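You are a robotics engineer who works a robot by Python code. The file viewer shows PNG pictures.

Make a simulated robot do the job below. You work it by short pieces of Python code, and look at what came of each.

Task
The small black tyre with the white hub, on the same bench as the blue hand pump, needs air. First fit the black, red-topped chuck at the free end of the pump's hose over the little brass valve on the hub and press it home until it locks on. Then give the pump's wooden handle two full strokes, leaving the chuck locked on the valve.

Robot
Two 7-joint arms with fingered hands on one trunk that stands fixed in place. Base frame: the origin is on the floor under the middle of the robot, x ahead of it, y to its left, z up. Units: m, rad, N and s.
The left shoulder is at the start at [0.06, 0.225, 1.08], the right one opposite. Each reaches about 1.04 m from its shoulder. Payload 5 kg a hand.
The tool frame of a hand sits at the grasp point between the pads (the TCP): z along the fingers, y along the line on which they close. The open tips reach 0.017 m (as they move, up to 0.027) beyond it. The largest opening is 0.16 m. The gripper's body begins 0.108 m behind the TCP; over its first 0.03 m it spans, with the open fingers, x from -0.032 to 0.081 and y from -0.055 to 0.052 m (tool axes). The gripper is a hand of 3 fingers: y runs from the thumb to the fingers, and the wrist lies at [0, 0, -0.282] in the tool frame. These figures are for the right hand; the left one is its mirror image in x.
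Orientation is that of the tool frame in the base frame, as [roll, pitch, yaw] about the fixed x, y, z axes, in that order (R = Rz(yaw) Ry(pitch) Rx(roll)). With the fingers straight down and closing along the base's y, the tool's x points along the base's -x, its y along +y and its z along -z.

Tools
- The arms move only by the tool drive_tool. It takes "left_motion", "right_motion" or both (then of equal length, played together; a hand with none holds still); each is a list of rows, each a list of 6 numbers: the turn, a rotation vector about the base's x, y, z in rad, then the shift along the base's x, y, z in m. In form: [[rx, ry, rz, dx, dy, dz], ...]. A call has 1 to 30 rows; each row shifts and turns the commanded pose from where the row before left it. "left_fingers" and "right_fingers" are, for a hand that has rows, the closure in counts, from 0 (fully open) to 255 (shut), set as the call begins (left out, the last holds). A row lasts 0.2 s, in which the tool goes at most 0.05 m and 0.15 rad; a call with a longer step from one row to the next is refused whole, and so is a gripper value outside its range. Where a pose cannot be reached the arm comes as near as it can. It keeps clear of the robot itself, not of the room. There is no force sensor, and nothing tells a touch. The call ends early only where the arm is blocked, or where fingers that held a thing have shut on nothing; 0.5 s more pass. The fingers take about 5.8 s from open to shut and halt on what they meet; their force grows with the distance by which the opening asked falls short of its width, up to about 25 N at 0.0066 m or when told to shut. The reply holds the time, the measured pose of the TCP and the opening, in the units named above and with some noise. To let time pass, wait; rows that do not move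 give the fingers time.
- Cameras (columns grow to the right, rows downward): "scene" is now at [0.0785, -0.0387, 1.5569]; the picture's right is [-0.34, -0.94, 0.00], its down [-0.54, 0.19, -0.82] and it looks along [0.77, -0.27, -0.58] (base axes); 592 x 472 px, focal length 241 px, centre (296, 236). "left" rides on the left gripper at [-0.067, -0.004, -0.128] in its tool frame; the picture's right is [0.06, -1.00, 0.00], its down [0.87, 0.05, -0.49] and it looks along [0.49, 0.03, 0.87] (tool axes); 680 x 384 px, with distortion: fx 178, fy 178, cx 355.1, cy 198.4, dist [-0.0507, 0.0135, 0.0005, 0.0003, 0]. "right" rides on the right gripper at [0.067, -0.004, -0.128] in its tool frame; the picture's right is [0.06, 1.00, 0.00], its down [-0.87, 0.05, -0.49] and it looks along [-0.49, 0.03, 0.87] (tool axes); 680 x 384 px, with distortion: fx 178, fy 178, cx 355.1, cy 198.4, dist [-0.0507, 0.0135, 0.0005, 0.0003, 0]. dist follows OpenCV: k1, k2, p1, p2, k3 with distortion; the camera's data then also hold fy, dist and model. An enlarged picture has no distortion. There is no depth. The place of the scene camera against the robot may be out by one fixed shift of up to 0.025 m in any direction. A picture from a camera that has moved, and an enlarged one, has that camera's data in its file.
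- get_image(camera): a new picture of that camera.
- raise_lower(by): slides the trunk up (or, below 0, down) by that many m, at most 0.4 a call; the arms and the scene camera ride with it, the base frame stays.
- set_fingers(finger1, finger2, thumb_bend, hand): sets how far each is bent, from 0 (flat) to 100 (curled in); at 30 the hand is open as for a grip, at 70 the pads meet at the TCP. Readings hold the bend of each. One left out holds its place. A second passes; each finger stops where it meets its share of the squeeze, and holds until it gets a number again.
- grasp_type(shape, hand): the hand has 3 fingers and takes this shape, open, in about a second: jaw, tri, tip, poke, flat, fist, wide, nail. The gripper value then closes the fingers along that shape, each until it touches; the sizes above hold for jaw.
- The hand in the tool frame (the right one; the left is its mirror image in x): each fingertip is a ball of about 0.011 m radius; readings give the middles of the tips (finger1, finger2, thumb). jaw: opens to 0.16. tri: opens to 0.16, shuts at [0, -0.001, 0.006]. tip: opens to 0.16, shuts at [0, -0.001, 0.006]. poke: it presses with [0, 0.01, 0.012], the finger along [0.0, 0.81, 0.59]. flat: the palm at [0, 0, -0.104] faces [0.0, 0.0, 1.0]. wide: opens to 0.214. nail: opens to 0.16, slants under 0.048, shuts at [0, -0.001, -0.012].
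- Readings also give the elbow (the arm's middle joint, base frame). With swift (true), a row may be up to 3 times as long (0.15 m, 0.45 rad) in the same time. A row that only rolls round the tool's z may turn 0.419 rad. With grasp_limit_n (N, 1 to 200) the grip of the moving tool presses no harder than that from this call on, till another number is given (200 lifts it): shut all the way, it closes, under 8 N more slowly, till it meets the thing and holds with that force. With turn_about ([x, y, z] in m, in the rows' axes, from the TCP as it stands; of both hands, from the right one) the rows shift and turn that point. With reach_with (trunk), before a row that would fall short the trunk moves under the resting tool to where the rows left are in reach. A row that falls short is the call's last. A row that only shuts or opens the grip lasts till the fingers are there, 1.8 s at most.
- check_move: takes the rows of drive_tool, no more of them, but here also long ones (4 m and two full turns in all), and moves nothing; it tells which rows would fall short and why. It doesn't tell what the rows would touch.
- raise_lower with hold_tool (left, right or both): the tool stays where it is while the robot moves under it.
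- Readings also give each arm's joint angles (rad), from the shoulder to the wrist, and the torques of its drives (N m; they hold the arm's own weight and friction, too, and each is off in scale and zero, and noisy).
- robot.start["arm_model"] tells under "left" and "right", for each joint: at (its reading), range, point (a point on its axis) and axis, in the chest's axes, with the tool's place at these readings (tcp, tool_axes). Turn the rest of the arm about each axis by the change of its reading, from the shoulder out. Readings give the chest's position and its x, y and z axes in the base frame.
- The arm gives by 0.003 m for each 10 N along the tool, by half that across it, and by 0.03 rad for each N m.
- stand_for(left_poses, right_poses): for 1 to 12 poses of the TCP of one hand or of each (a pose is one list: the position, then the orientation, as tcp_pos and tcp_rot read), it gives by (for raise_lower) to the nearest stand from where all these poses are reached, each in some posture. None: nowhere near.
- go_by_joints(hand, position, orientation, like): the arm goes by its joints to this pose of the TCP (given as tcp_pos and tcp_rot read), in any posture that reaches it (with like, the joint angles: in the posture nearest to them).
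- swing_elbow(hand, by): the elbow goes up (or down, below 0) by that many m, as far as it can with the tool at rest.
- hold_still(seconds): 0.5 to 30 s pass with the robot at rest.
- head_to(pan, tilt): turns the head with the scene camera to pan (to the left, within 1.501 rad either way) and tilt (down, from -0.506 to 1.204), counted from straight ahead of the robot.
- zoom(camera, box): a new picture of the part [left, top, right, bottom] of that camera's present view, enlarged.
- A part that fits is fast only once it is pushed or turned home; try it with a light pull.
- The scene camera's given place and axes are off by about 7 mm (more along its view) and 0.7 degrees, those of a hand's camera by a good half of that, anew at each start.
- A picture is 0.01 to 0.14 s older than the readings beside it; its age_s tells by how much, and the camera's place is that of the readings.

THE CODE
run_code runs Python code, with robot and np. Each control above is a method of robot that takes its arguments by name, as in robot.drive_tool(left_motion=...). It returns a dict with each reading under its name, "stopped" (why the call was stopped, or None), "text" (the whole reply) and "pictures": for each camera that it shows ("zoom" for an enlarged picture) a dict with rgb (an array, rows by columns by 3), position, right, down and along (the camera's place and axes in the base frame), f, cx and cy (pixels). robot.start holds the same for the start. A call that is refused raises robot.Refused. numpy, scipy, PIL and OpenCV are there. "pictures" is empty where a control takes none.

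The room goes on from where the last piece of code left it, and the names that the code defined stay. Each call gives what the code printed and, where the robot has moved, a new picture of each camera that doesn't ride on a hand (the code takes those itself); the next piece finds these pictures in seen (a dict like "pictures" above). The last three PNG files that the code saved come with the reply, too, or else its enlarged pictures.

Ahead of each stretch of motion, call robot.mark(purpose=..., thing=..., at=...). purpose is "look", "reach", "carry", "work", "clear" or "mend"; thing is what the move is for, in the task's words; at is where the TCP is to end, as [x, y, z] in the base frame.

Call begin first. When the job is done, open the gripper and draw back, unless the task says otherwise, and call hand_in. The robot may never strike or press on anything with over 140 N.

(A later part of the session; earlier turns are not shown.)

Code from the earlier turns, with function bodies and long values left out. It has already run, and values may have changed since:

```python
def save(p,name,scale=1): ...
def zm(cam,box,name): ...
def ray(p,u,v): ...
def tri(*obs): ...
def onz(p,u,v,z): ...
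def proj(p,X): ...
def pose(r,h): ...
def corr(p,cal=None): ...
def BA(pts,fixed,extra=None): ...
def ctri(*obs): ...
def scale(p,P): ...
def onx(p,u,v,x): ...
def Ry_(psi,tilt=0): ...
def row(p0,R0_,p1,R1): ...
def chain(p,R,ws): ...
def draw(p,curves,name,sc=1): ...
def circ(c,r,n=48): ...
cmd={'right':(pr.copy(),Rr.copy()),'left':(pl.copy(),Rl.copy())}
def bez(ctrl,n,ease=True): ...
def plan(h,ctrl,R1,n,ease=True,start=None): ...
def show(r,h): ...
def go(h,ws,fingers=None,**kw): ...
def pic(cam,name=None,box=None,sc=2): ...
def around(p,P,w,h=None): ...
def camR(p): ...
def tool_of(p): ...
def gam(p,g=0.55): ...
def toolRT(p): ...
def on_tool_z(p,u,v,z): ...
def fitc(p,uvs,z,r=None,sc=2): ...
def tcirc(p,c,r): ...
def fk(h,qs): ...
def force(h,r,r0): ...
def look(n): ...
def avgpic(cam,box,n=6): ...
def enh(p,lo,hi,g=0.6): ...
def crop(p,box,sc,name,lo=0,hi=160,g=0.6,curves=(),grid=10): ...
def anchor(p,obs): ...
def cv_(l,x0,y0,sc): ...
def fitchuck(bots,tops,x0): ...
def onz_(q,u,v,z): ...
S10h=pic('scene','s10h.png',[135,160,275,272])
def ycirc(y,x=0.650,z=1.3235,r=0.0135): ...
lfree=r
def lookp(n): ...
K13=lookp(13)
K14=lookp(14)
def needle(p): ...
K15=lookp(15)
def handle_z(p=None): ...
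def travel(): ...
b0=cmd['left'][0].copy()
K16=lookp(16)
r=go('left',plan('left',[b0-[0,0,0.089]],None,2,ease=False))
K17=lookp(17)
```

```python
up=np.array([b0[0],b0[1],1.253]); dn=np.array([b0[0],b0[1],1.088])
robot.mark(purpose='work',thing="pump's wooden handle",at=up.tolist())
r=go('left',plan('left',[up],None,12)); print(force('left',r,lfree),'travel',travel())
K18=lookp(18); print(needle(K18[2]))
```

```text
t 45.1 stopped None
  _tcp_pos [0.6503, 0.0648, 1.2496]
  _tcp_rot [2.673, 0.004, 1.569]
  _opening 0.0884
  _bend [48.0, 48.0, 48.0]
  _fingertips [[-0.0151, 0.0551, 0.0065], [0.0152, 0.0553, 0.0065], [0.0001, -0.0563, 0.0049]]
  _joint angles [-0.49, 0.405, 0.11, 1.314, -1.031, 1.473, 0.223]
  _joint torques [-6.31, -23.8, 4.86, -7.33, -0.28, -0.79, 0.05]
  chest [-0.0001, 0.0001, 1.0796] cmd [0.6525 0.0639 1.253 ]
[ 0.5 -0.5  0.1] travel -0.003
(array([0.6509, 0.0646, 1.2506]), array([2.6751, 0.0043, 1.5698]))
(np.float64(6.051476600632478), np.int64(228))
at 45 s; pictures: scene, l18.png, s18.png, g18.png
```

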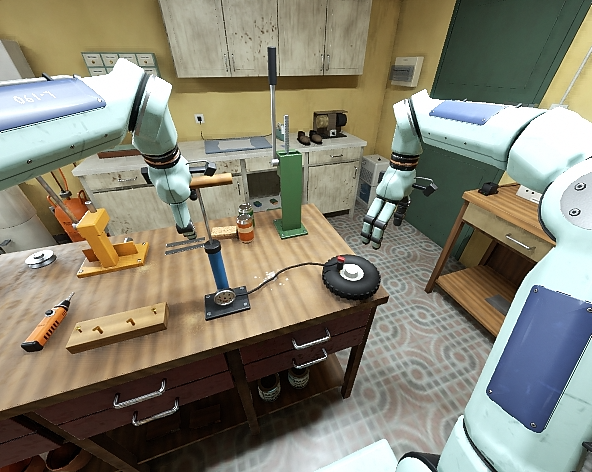

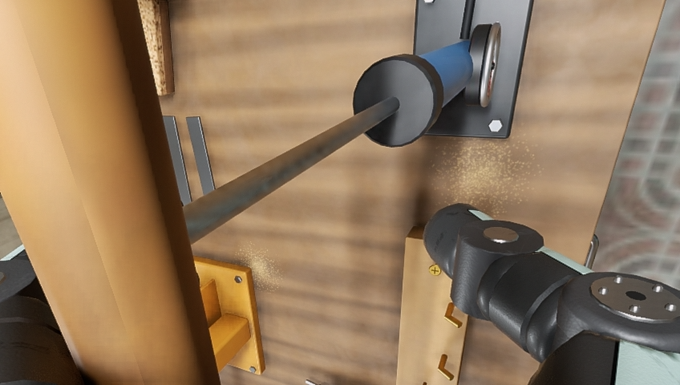

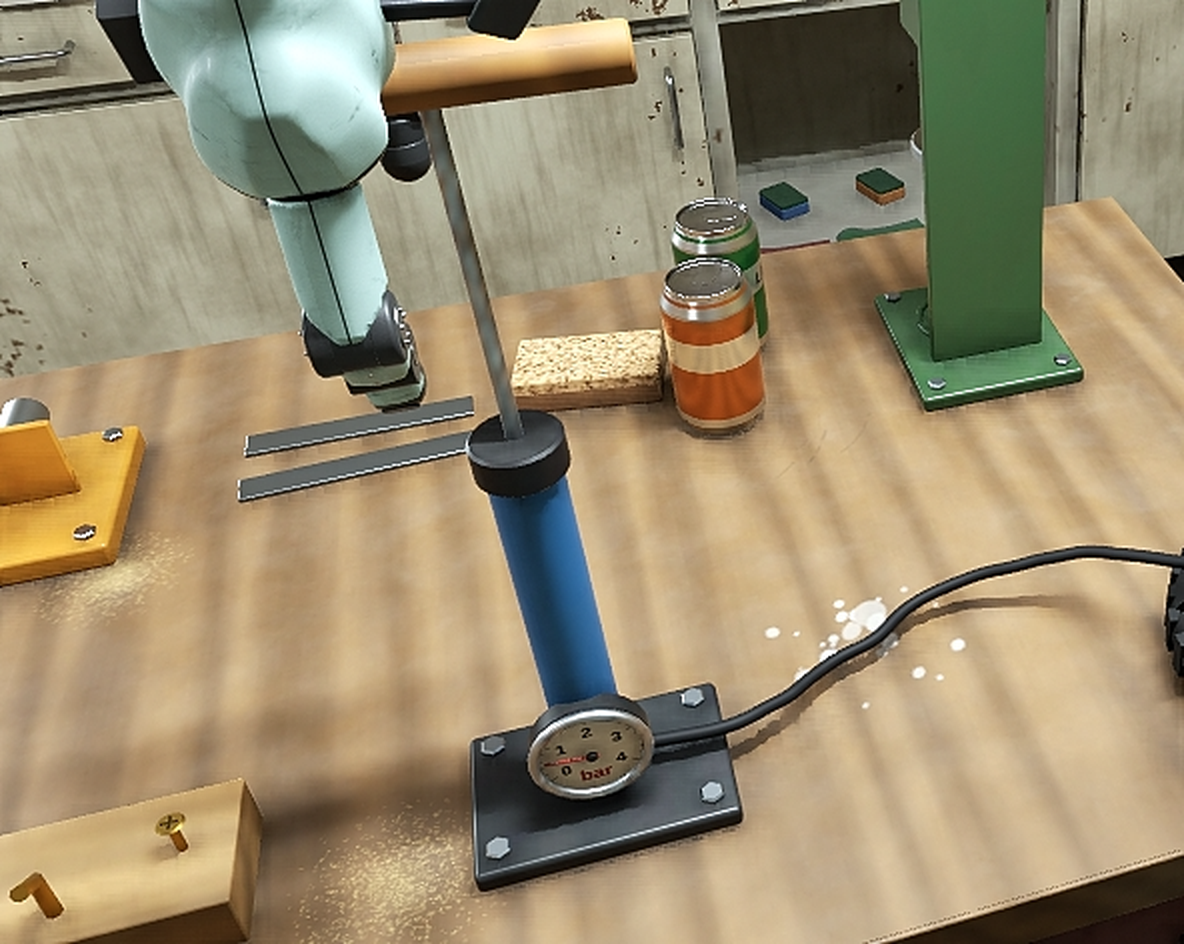

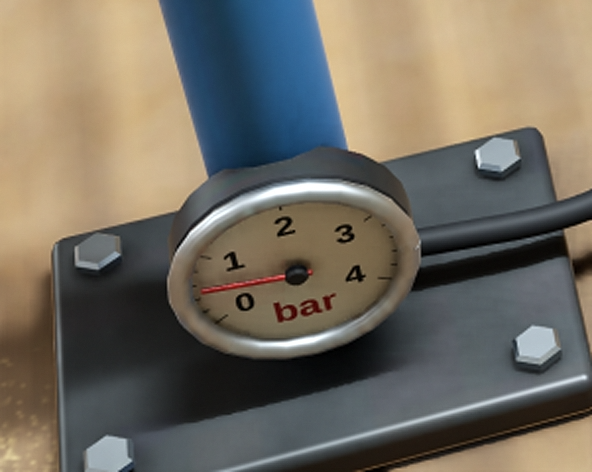

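```python
robot.mark(purpose='work',thing="pump's wooden handle",at=dn.tolist())
r=go('left',plan('left',[dn],None,14)); print(force('left',r,lfree),'lag',r['left_tcp_pos'][2]-cmd['left'][0][2],'travel',travel())
K19=lookp(19); print(needle(K19[2]))
```

```text
t 48.3 stopped None
  _tcp_pos [0.6539, 0.064, 1.0958]
  _tcp_rot [2.67, 0.007, 1.565]
  _opening 0.0877
  _bend [48.0, 48.0, 48.0]
  _fingertips [[-0.0149, 0.0546, 0.0058], [0.0154, 0.0541, 0.0056], [0.0001, -0.0563, 0.0049]]
  _joint angles [-0.412, 0.433, 0.086, 1.693, -1.0, 1.004, 0.576]
  _joint torques [-3.52, -8.83, 2.34, 0.42, 1.36, 2.29, -0.05]
  chest [-0.0015, -0.0001, 1.0807] cmd [0.6525 0.0639 1.088 ]
[  4.   -4.3 -23.9] lag 0.007800000000000029 travel 0.147
(array([0.654 , 0.0636, 1.0974]), array([2.6721, 0.0073, 1.5665]))
(np.float64(20.195174963958785), np.int64(254))
at 48 s; pictures: scene, l19.png, s19.png, g19.png
```

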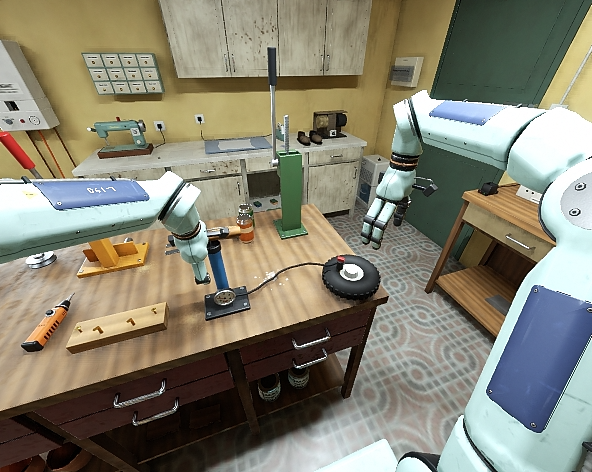

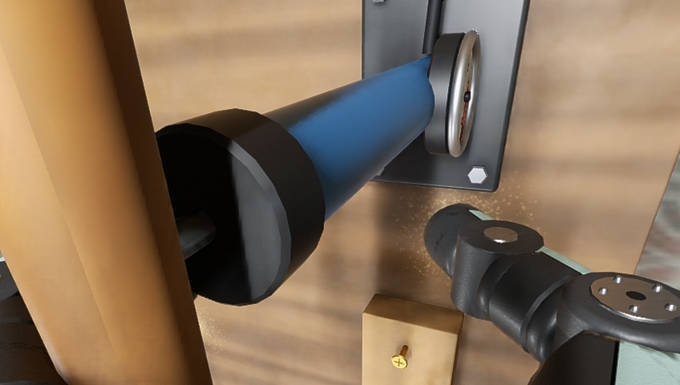

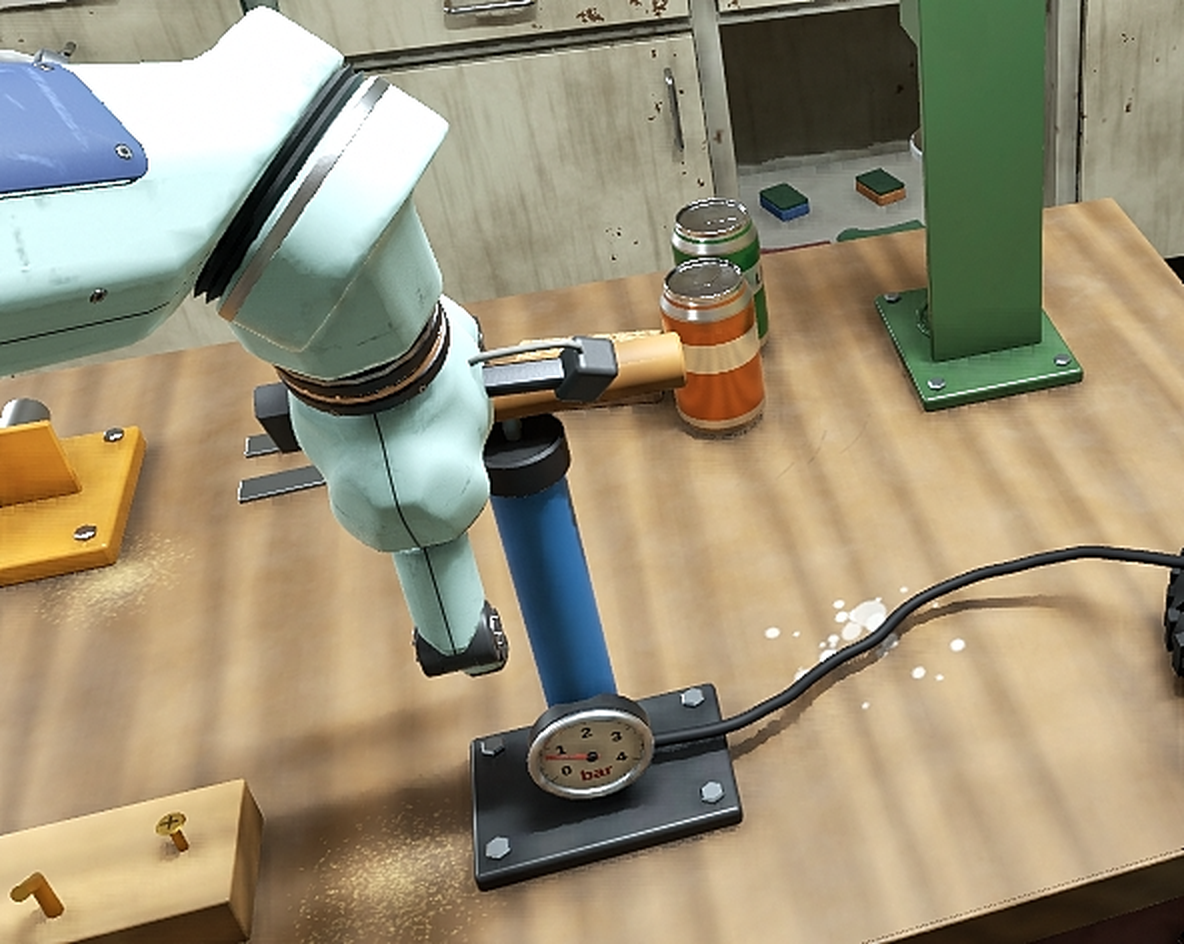

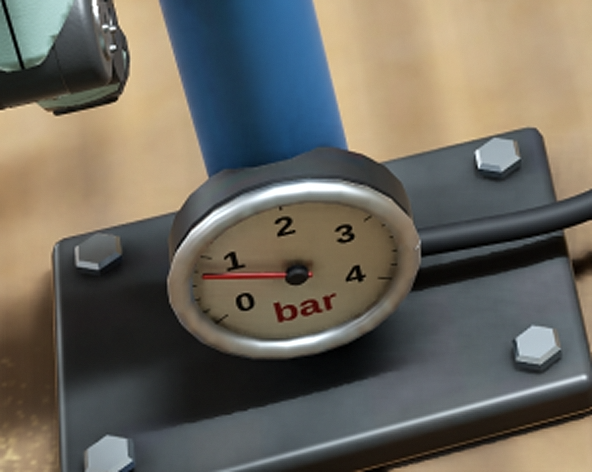

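```python
end=np.array([0.545,0.15,1.39])
w1=plan('left',[up],None,12)
w2=plan('left',[up+[0,0,0.10],[0.63,0.065,1.40],end],None,13,start=w1[-1])
t=robot.check_move(left_motion=chain(*cmd['left'],w1+w2))['text']; print(t); assert t.startswith('every')
Rc=cmd['left'][1]
print([np.round((Rc.T@(np.array([0.65,p[1],1.326])-p))[1:],3).tolist() for p,_ in w2])
robot.mark(purpose='work',thing="pump's wooden handle",at=up.tolist())
r=go('left',w1)
robot.mark(purpose='clear',thing="pump's wooden handle",at=end.tolist())
r=go('left',w2,fingers=0)
print('travel',travel())
a=pic('scene','f1.png',[140,150,400,350]); b=pic('scene','f2.png',[305,235,400,311]); c=pic('scene','f3.png',[200,275,250,315]); print(needle(c))
```

```text
every row is in reach
left fingertips at the last pose, as now bent (base frame): [[0.595, 0.136, 1.406], [0.594, 0.166, 1.405], [0.495, 0.151, 1.356]]
[[0.027, -0.058], [0.021, -0.046], [0.014, -0.03], [0.007, -0.011], [0.002, 0.011], [0.0, 0.033], [0.004, 0.055], [0.014, 0.072], [0.026, 0.084], [0.039, 0.093], [0.05, 0.098], [0.059, 0.102], [0.065, 0.104]]
t 51.3 stopped None
  _tcp_pos [0.6488, 0.0648, 1.2484]
  _tcp_rot [2.676, 0.006, 1.57]
  _opening 0.087
  _bend [48.0, 48.0, 48.0]
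  _fingertips [[-0.0152, 0.0546, 0.0063], [0.0154, 0.0541, 0.0056], [0.0001, -0.0563, 0.0049]]
  _joint angles [-0.504, 0.401, 0.089, 1.318, -1.018, 1.468, 0.22]
  _joint torques [-7.0, -23.16, 4.65, -7.02, -0.31, -0.64, 0.03]
  chest [0.0007, 0.0011, 1.0784] cmd [0.6525 0.0639 1.253 ]
t 54.3 stopped None
  _tcp_pos [0.5427, 0.15, 1.386]
  _tcp_rot [2.67, 0.005, 1.569]
  _opening 0.159
  _bend [30.0, 30.0, 30.0]
  _fingertips [[-0.0142, 0.0902, 0.0052], [0.0153, 0.0904, 0.0062], [0.001, -0.0923, 0.0044]]
  _joint angles [-0.614, 0.155, 0.021, 1.218, -1.141, 1.883, -0.103]
  _joint torques [-4.45, -12.06, 3.92, -7.35, -0.48, -0.78, -0.04]
  chest [0.0006, 0.0012, 1.0784] cmd [0.545 0.15  1.39 ]
travel -0.0025
(np.float64(19.772601363986812), np.int64(232))
at 54 s; pictures: scene, f1.png, f2.png, f3.png
```

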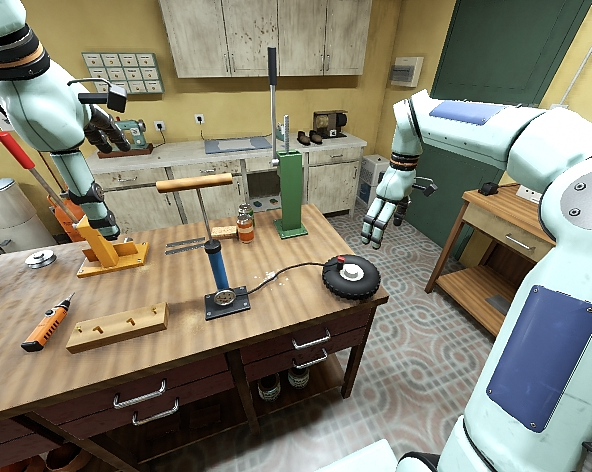

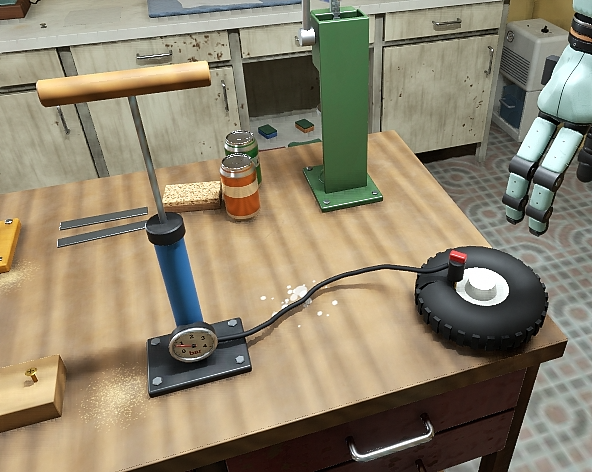

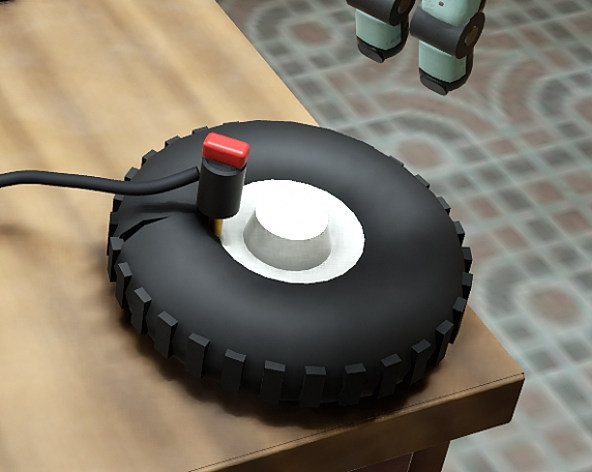

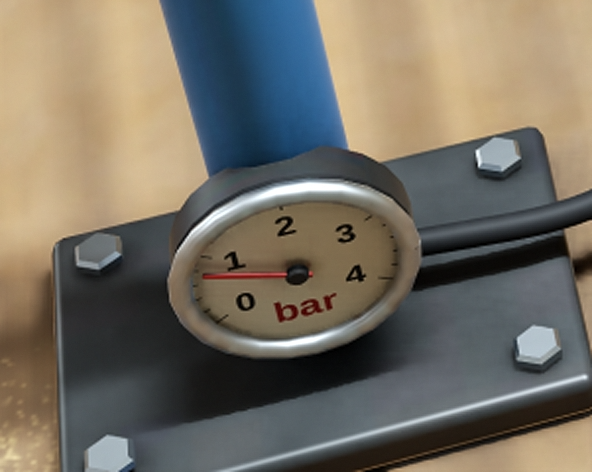

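Request:
hand_in()

```text
Handed in.
```

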